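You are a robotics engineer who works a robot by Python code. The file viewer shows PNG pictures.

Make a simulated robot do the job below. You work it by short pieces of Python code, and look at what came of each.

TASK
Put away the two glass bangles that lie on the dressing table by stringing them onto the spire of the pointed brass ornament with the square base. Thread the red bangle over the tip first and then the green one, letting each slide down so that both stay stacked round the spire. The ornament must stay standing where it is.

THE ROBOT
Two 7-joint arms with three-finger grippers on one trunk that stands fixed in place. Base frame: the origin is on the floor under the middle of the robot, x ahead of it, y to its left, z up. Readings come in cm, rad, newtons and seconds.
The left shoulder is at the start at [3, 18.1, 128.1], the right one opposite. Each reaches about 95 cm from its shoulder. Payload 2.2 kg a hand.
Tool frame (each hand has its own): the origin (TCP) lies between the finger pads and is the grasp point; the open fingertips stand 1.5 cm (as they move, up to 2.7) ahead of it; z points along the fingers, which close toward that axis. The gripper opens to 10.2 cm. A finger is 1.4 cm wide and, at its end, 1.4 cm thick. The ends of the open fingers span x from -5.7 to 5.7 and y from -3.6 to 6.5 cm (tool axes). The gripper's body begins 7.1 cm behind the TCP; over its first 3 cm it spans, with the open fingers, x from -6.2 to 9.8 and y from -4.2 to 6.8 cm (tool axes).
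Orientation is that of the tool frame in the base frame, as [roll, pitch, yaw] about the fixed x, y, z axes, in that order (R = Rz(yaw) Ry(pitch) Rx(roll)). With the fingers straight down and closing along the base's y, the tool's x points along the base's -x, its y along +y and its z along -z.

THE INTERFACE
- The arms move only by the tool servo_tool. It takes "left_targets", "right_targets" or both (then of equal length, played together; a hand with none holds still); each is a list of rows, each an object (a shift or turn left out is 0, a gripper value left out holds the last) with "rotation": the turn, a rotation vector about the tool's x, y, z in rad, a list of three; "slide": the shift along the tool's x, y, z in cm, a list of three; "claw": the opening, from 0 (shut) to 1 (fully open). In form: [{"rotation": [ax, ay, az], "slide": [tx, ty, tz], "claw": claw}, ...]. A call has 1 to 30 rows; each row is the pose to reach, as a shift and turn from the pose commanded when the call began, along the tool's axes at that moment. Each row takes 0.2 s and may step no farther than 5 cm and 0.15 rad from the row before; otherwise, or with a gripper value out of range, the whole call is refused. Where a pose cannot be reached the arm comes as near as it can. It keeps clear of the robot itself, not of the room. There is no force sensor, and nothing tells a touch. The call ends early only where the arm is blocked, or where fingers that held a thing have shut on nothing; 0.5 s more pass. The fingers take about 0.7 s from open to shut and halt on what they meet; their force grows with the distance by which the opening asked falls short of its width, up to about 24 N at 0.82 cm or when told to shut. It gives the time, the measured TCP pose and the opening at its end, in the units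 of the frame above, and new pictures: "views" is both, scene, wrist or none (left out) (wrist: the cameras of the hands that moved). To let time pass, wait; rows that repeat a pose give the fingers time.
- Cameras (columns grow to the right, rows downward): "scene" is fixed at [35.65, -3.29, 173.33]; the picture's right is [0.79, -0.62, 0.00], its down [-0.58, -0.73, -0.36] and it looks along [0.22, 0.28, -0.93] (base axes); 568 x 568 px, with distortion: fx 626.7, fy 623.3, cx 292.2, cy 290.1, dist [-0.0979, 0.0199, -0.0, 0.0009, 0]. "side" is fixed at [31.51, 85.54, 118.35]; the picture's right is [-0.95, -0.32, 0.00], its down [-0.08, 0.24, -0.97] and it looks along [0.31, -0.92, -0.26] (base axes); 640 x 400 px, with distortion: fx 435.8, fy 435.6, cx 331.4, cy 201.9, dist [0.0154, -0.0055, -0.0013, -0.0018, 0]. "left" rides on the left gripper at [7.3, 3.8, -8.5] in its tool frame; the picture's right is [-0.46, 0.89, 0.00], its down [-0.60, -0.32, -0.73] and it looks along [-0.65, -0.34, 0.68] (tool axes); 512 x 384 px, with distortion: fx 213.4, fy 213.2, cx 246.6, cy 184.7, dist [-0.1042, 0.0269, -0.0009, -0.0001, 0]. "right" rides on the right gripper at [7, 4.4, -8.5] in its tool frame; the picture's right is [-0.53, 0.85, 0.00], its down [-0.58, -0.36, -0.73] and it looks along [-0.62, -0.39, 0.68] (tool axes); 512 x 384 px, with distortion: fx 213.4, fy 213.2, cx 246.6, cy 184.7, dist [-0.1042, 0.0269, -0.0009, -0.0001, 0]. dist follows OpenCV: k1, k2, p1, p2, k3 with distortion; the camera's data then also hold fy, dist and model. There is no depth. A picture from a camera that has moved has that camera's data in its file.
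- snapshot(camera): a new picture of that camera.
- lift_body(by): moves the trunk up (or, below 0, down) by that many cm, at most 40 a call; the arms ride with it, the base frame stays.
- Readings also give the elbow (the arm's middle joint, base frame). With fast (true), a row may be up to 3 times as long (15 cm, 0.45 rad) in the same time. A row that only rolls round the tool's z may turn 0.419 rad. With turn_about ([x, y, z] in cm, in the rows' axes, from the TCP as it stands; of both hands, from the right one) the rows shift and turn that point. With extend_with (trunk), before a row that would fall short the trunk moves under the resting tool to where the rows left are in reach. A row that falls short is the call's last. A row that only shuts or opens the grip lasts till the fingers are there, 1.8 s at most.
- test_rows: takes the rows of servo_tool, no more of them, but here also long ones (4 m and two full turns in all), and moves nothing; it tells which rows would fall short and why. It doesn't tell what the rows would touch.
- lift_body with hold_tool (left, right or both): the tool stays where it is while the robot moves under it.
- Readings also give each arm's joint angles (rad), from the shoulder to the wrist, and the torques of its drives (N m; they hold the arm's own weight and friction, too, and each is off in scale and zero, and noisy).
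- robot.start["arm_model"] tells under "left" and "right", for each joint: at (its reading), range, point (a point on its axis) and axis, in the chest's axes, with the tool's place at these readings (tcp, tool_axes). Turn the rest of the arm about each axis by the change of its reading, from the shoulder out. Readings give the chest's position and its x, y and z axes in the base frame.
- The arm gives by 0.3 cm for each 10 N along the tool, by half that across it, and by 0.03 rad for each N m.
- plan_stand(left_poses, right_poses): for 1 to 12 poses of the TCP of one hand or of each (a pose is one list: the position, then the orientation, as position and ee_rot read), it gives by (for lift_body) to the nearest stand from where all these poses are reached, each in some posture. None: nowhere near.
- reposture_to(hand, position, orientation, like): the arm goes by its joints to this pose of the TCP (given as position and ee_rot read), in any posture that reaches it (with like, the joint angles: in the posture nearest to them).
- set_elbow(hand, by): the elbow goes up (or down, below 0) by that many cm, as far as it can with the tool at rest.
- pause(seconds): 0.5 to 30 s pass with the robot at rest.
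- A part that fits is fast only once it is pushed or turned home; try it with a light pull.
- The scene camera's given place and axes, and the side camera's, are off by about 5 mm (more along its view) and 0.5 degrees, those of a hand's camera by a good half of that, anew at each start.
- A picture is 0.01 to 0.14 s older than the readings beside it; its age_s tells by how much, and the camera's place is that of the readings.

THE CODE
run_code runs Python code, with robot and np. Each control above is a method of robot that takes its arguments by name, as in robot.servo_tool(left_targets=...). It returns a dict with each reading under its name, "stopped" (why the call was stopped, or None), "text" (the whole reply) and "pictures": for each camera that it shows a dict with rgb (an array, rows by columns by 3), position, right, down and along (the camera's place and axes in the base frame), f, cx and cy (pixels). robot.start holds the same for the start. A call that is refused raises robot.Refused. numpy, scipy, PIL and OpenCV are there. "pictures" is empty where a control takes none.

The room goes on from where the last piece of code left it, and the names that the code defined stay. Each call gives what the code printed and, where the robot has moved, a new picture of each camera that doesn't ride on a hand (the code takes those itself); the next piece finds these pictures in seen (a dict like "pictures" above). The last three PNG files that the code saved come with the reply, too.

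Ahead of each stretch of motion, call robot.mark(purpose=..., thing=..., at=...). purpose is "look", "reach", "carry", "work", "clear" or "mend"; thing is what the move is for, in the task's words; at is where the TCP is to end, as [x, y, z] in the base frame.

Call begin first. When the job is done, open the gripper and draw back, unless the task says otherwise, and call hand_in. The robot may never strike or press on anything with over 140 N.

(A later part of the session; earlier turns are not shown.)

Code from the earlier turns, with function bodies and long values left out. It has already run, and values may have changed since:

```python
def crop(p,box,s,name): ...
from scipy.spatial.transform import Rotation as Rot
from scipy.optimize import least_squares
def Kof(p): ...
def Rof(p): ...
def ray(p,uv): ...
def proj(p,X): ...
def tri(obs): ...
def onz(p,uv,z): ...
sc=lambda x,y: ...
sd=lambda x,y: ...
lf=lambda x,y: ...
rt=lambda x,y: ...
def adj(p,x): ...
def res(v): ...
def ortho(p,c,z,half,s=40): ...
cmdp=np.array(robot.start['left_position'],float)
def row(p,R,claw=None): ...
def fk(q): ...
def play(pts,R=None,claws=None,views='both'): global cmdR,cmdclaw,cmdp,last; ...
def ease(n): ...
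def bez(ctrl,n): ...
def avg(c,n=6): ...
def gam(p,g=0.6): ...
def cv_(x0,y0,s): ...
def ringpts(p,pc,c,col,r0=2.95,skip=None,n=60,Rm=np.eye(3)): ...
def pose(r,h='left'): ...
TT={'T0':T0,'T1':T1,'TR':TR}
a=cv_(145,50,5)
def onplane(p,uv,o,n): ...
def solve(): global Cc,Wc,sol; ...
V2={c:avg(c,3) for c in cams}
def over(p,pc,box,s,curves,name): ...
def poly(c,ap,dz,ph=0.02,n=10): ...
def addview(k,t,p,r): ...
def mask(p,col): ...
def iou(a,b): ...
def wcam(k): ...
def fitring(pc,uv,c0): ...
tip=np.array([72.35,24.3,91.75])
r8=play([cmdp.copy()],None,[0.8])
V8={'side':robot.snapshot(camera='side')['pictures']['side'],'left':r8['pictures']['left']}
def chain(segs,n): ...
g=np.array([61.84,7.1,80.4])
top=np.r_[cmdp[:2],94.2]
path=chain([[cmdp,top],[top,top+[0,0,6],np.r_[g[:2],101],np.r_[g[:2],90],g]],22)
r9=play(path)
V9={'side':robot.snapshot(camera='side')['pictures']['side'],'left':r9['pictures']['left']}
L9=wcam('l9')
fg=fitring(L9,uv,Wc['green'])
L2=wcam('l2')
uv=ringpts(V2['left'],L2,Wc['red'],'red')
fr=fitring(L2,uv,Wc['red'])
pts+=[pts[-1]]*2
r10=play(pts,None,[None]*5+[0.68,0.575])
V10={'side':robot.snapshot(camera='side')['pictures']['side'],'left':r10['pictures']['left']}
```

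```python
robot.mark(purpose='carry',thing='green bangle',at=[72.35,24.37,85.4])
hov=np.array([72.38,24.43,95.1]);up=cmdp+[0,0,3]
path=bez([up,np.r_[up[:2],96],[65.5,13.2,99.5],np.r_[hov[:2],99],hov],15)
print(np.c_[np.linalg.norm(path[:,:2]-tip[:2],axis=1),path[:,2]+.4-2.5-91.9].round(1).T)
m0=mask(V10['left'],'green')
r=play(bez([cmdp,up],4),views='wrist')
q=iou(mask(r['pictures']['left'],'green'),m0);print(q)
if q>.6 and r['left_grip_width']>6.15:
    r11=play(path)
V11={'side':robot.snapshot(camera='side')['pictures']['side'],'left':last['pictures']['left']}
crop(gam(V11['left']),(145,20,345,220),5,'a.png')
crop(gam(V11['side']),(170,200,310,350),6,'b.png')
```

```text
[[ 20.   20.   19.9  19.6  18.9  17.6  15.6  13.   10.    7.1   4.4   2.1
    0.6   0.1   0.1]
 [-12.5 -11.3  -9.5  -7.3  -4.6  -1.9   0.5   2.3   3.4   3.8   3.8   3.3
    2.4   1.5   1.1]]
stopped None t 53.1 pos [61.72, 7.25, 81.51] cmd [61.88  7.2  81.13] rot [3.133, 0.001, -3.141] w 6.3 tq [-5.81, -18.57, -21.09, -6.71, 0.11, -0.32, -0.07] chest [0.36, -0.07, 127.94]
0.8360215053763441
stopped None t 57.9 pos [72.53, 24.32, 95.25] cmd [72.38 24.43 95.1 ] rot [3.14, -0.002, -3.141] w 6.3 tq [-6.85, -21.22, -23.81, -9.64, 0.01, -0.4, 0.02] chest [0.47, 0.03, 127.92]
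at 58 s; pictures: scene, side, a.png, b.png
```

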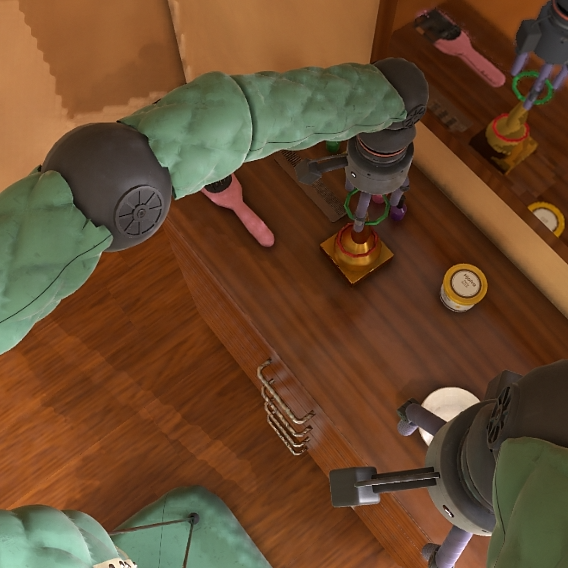

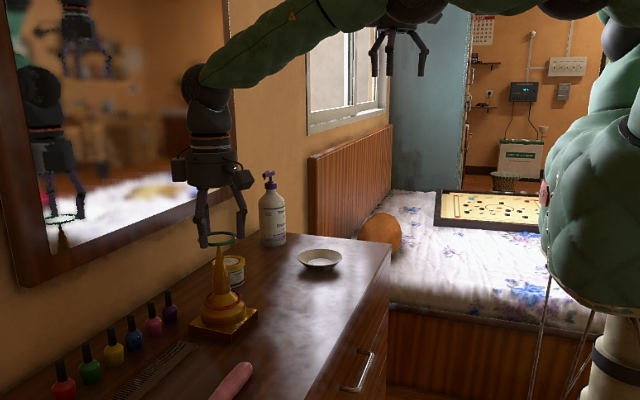

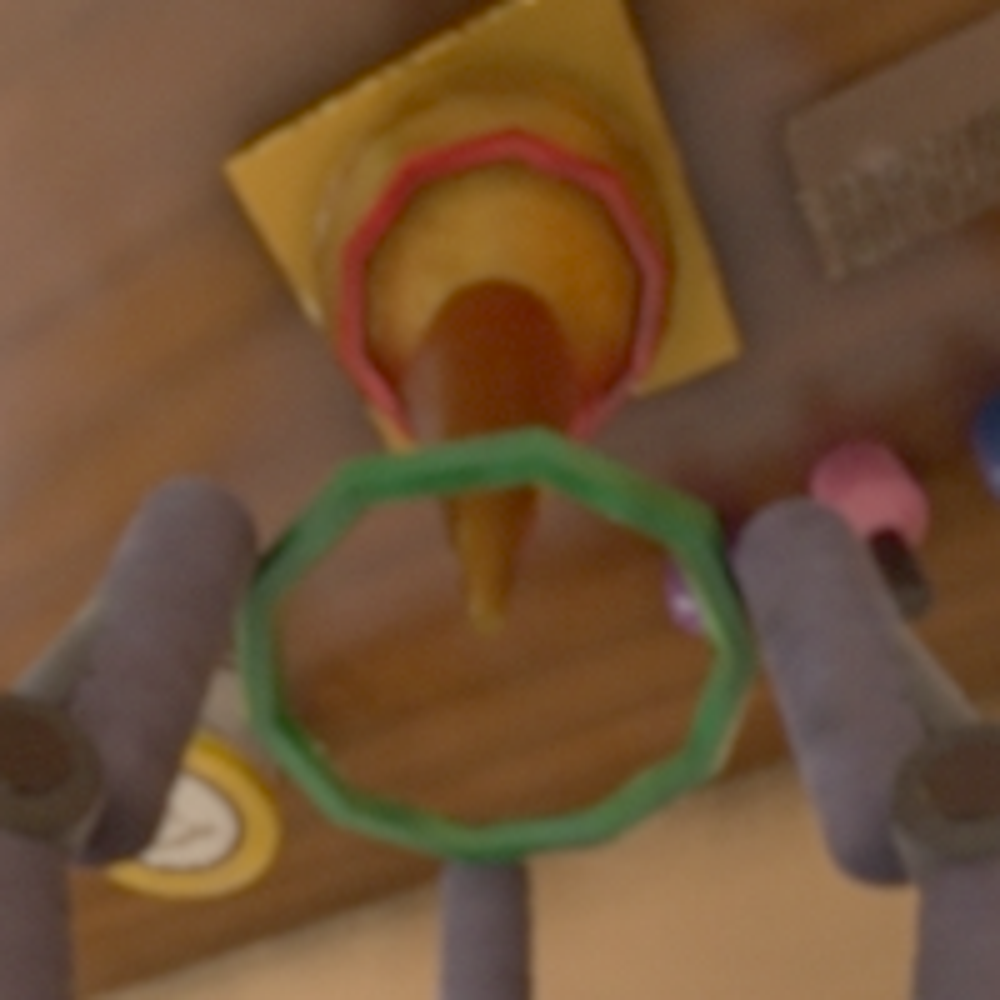

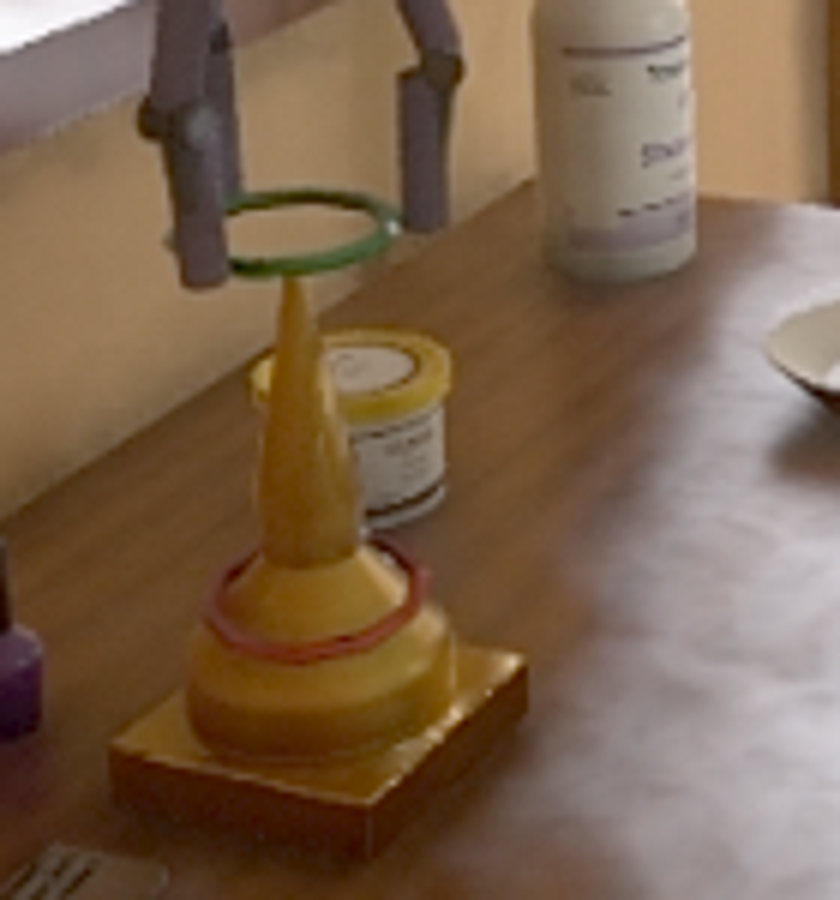

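```python
addview('l11','T11',V11['left'],r11);L11=wcam('l11');addview('l8','T8',V8['left'],r8);L8=wcam('l8')
s8=cv_(175,255,10);a6=cv_(145,20,5)
ob=[(L8,[a(535,213),a(378,255),a(289,375),a(298,505),a(678,268),a(737,390),a(718,513)]),(Cc['side'],[s8(330,515),s8(440,538),s8(560,517),s8(638,462),s8(648,410)]),(L11,[a6(517,143),a6(415,172),a6(355,260),a6(352,360),a6(612,183),a6(655,273),a6(637,372)])]
def f(v):
    R=Rot.from_rotvec([v[3],v[4],0]);return np.concatenate([np.linalg.norm(onplane(c,uv,v[:3],R.apply([0,0,1]))-v[:3],axis=1)-3.05 for c,uv in ob])
o_=least_squares(f,[72.35,24.3,81.5,0,0]);print(o_.x.round(3),o_.fun.std())
assert o_.x[2]<82.1
robot.mark(purpose='carry',thing='green bangle',at=[72.38,24.37,85.5])
r12=play(bez([cmdp,[72.34,24.43,85.15]],9))
V12={'side':robot.snapshot(camera='side')['pictures']['side'],'left':r12['pictures']['left']}
crop(gam(V12['left']),(95,50,395,350),3,'a.png')
crop(gam(V12['side']),(175,255,275,355),10,'b.png')
```

```text
T11 [72.52 24.33 95.29] [ 3.1411e+00 -6.0000e-04  3.1415e+00]
T8 [72.19 24.35 85.68] [-3.1407e+00 -2.0000e-04 -3.1397e+00]
[72.123 24.657 81.832 -0.17  -0.135] 0.07147290475848114
stopped None t 61.0 pos [72.32, 24.51, 85.54] cmd [72.34 24.43 85.15] rot [3.14, -0.002, -3.141] w 6.3 tq [-5.98, -20.89, -23.45, -9.38, 0.13, -0.41, -0.08] chest [0.46, 0.03, 127.92]
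at 61 s; pictures: scene, side, a.png, b.png
```

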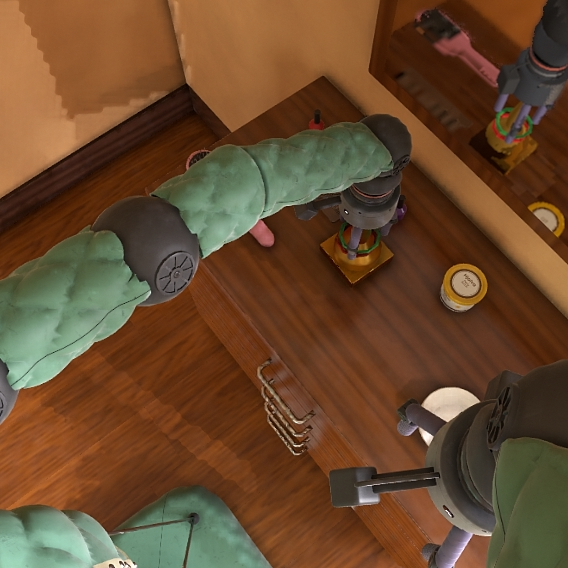

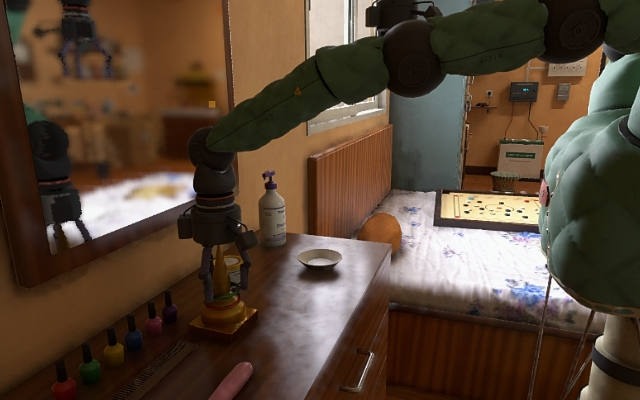

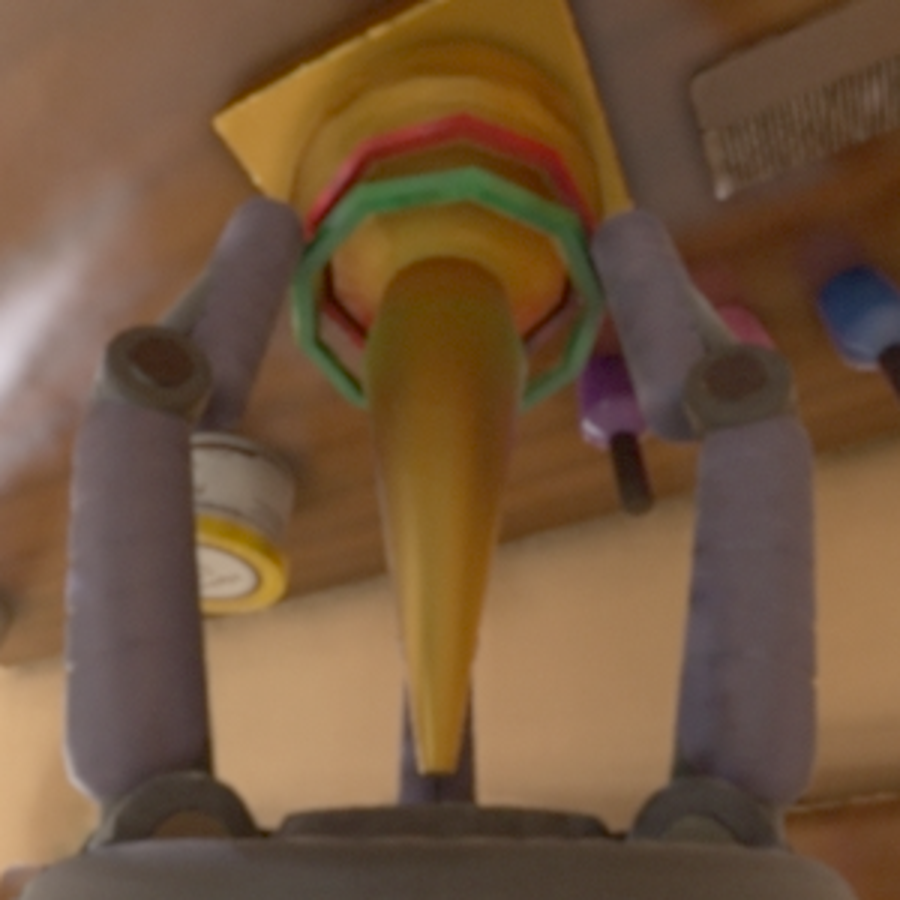

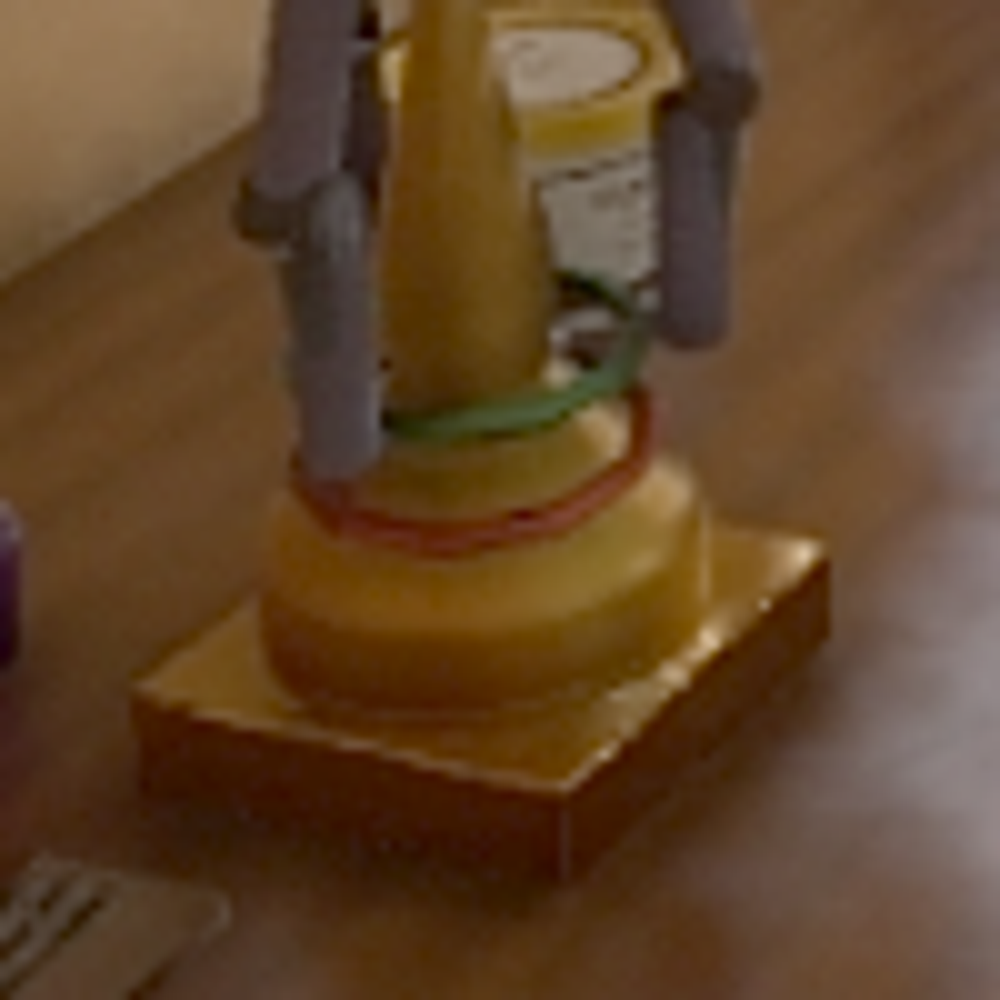

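```python
robot.mark(purpose='clear',thing='green bangle',at=[72.35,24.4,85.5])
r13=play([cmdp.copy()],None,[0.8])
V13={'side':robot.snapshot(camera='side')['pictures']['side'],'left':r13['pictures']['left']}
crop(gam(V13['left']),(145,50,345,230),5,'a.png')
crop(gam(V13['side']),(175,255,275,355),10,'b.png')
```

```text
stopped None t 61.7 pos [72.36, 24.53, 85.53] cmd [72.34 24.43 85.15] rot [-3.141, -0.002, -3.141] w 7.96 tq [-6.01, -20.32, -23.13, -9.61, 0.07, -0.33, -0.13] chest [0.47, 0.02, 127.92]
at 62 s; pictures: scene, side, a.png, b.png
```

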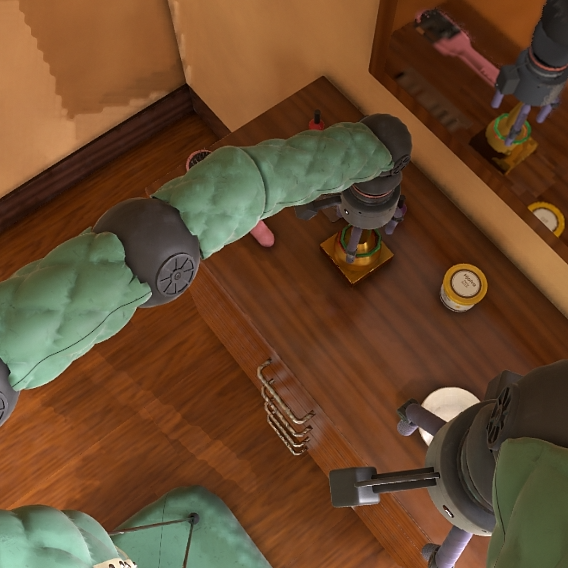

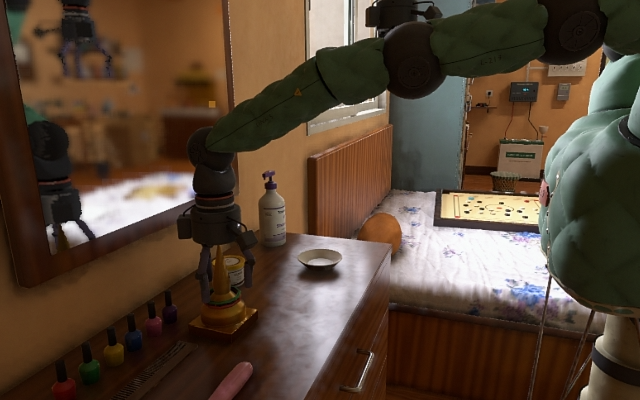

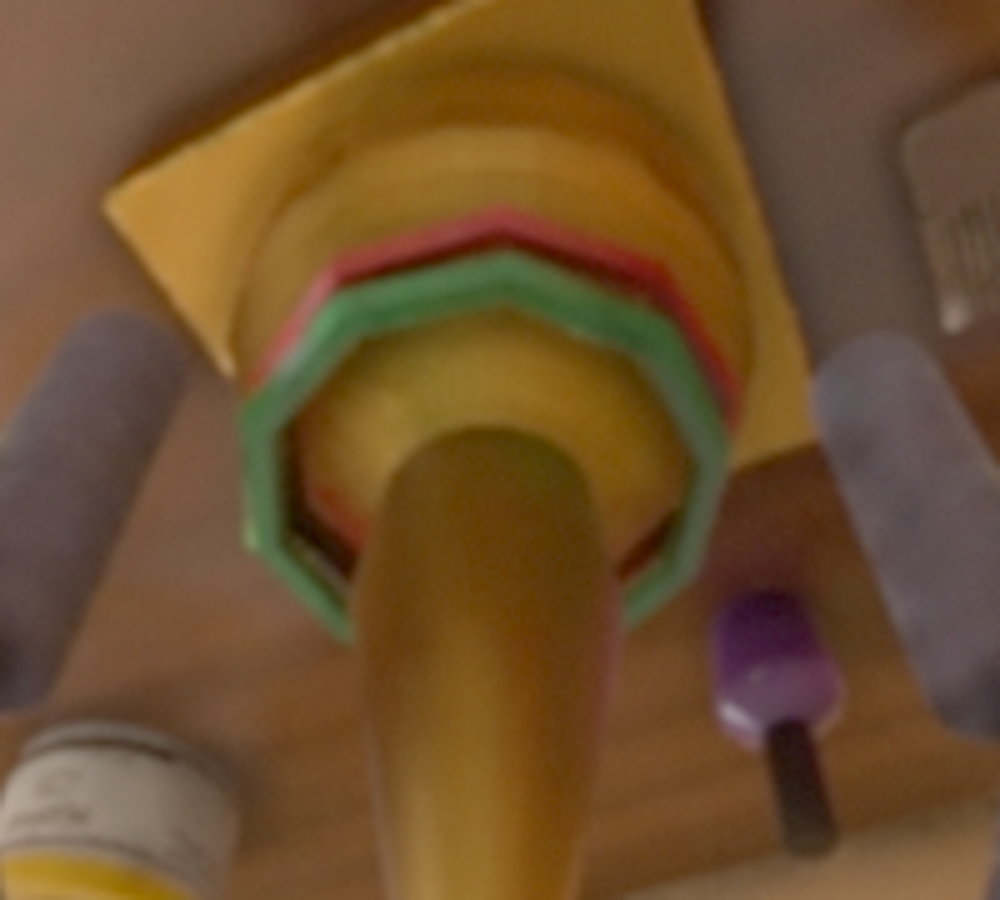

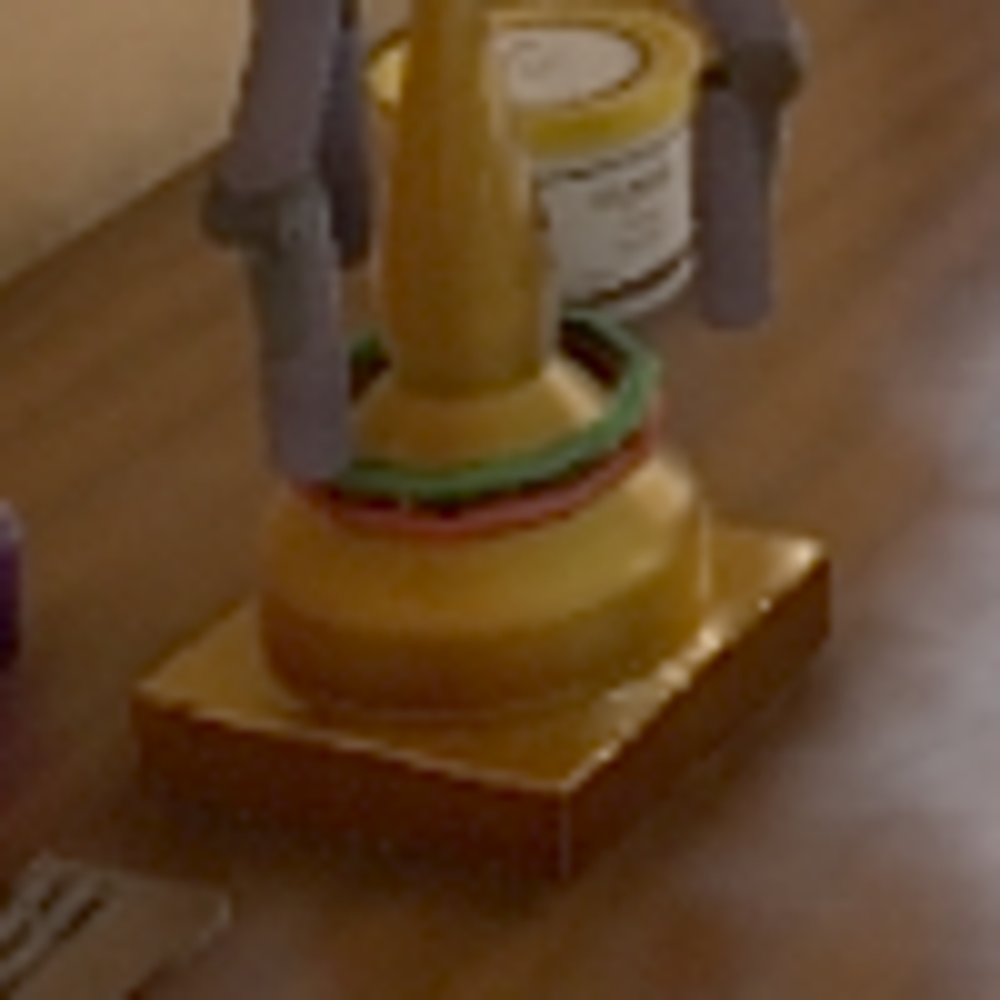

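```python
end=np.array([58,33,110.]);top=np.r_[cmdp[:2],95]
robot.mark(purpose='clear',thing='brass ornament with both bangles',at=list(end))
n=15
r14=play(chain([[cmdp,top],[top,top+[0,0,9],end]],n),None,[.85,.9,.95]+[1.0]*(n-3))
F={c:avg(c,2) for c in ['scene','side','right']}
crop(gam(F['side']),(165,230,285,355),8,'a.png')
crop(gam(F['scene']),(305,195,410,295),9,'b.png')
crop(gam(F['right']),(392,0,502,90),8,'c.png')
```

```text
stopped None t 65.8 pos [57.96, 32.84, 110.35] cmd [ 58.  33. 110.] rot [-3.141, -0.001, 3.141] w 10.01 tq [-4.6, -15.27, -21.51, -9.84, 0.04, -0.31, -0.04] chest [0.38, 0.11, 127.93]
at 66 s; pictures: scene, side, a.png, b.png, c.png
```

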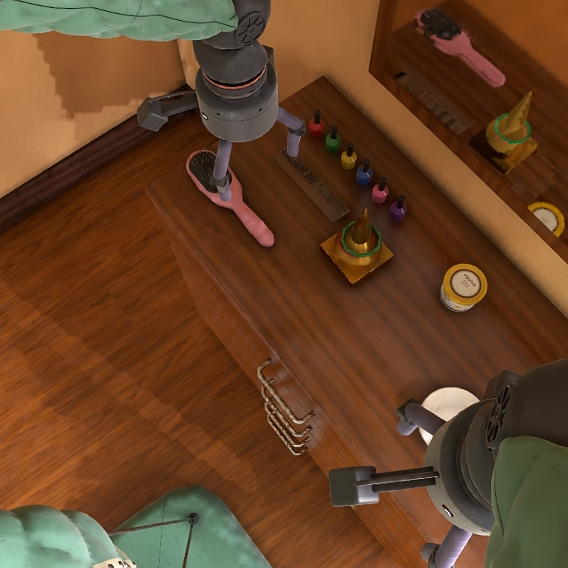

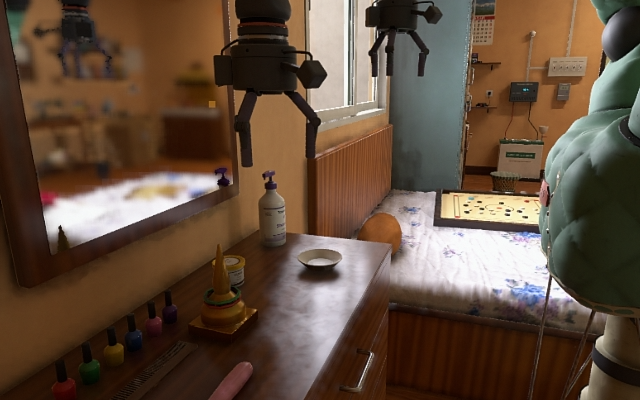

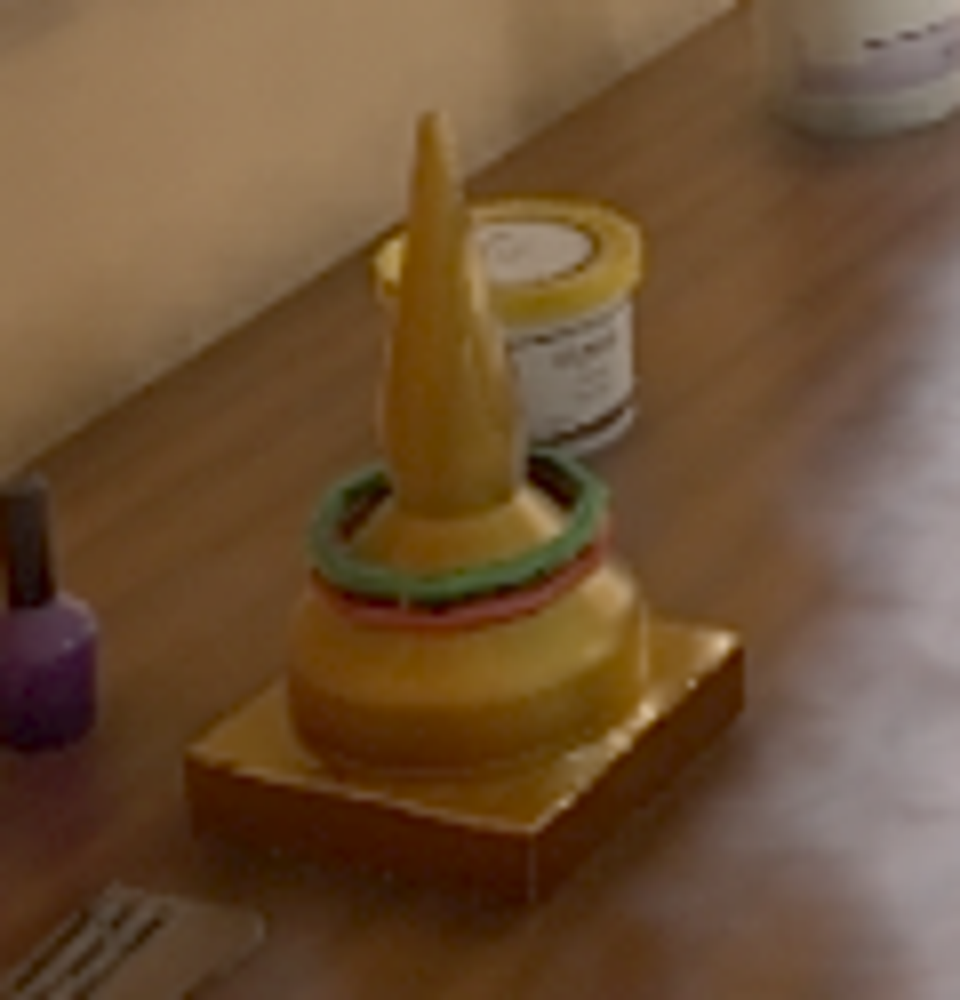

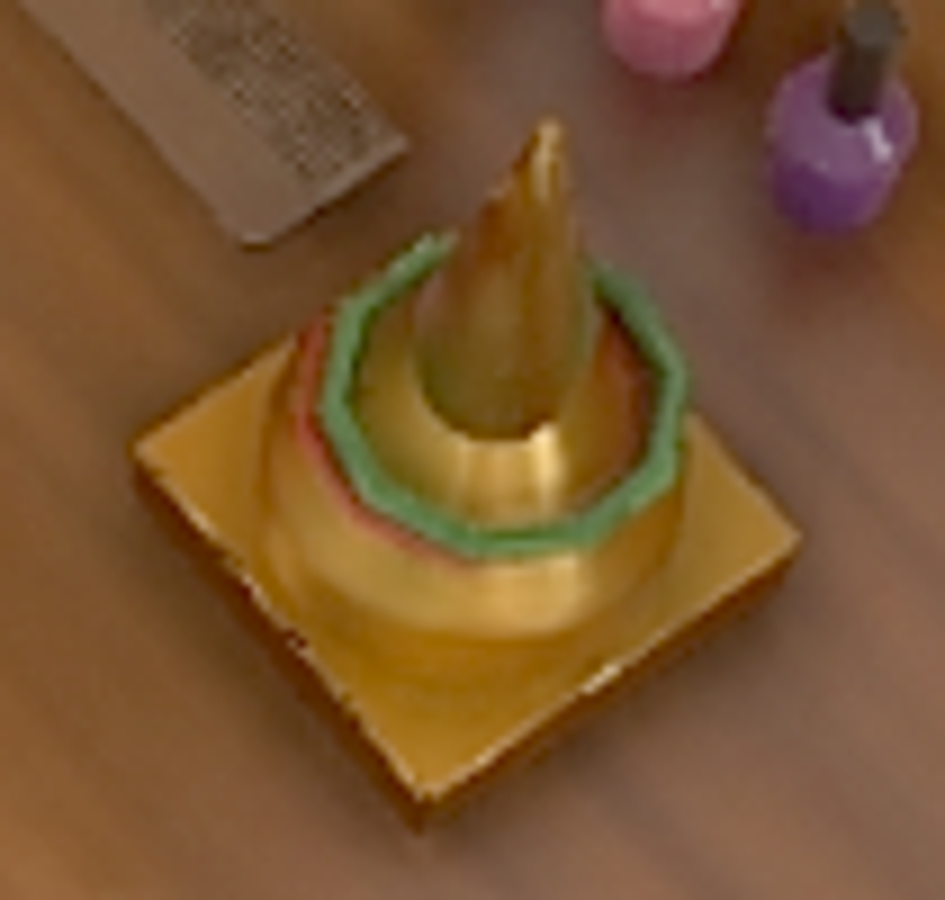

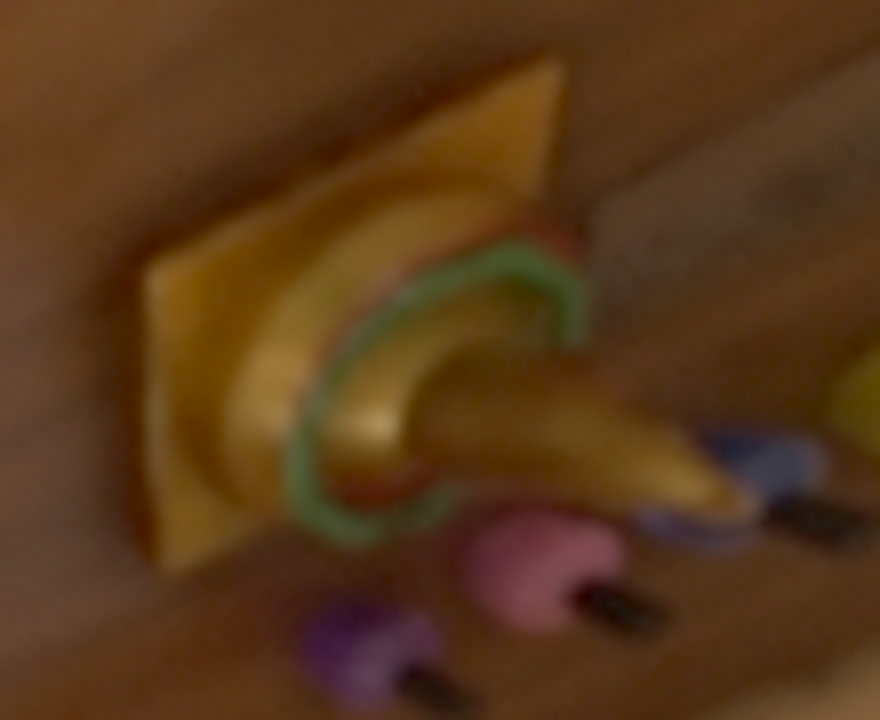

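Request:
hand_in()

```text
Handed in.
```

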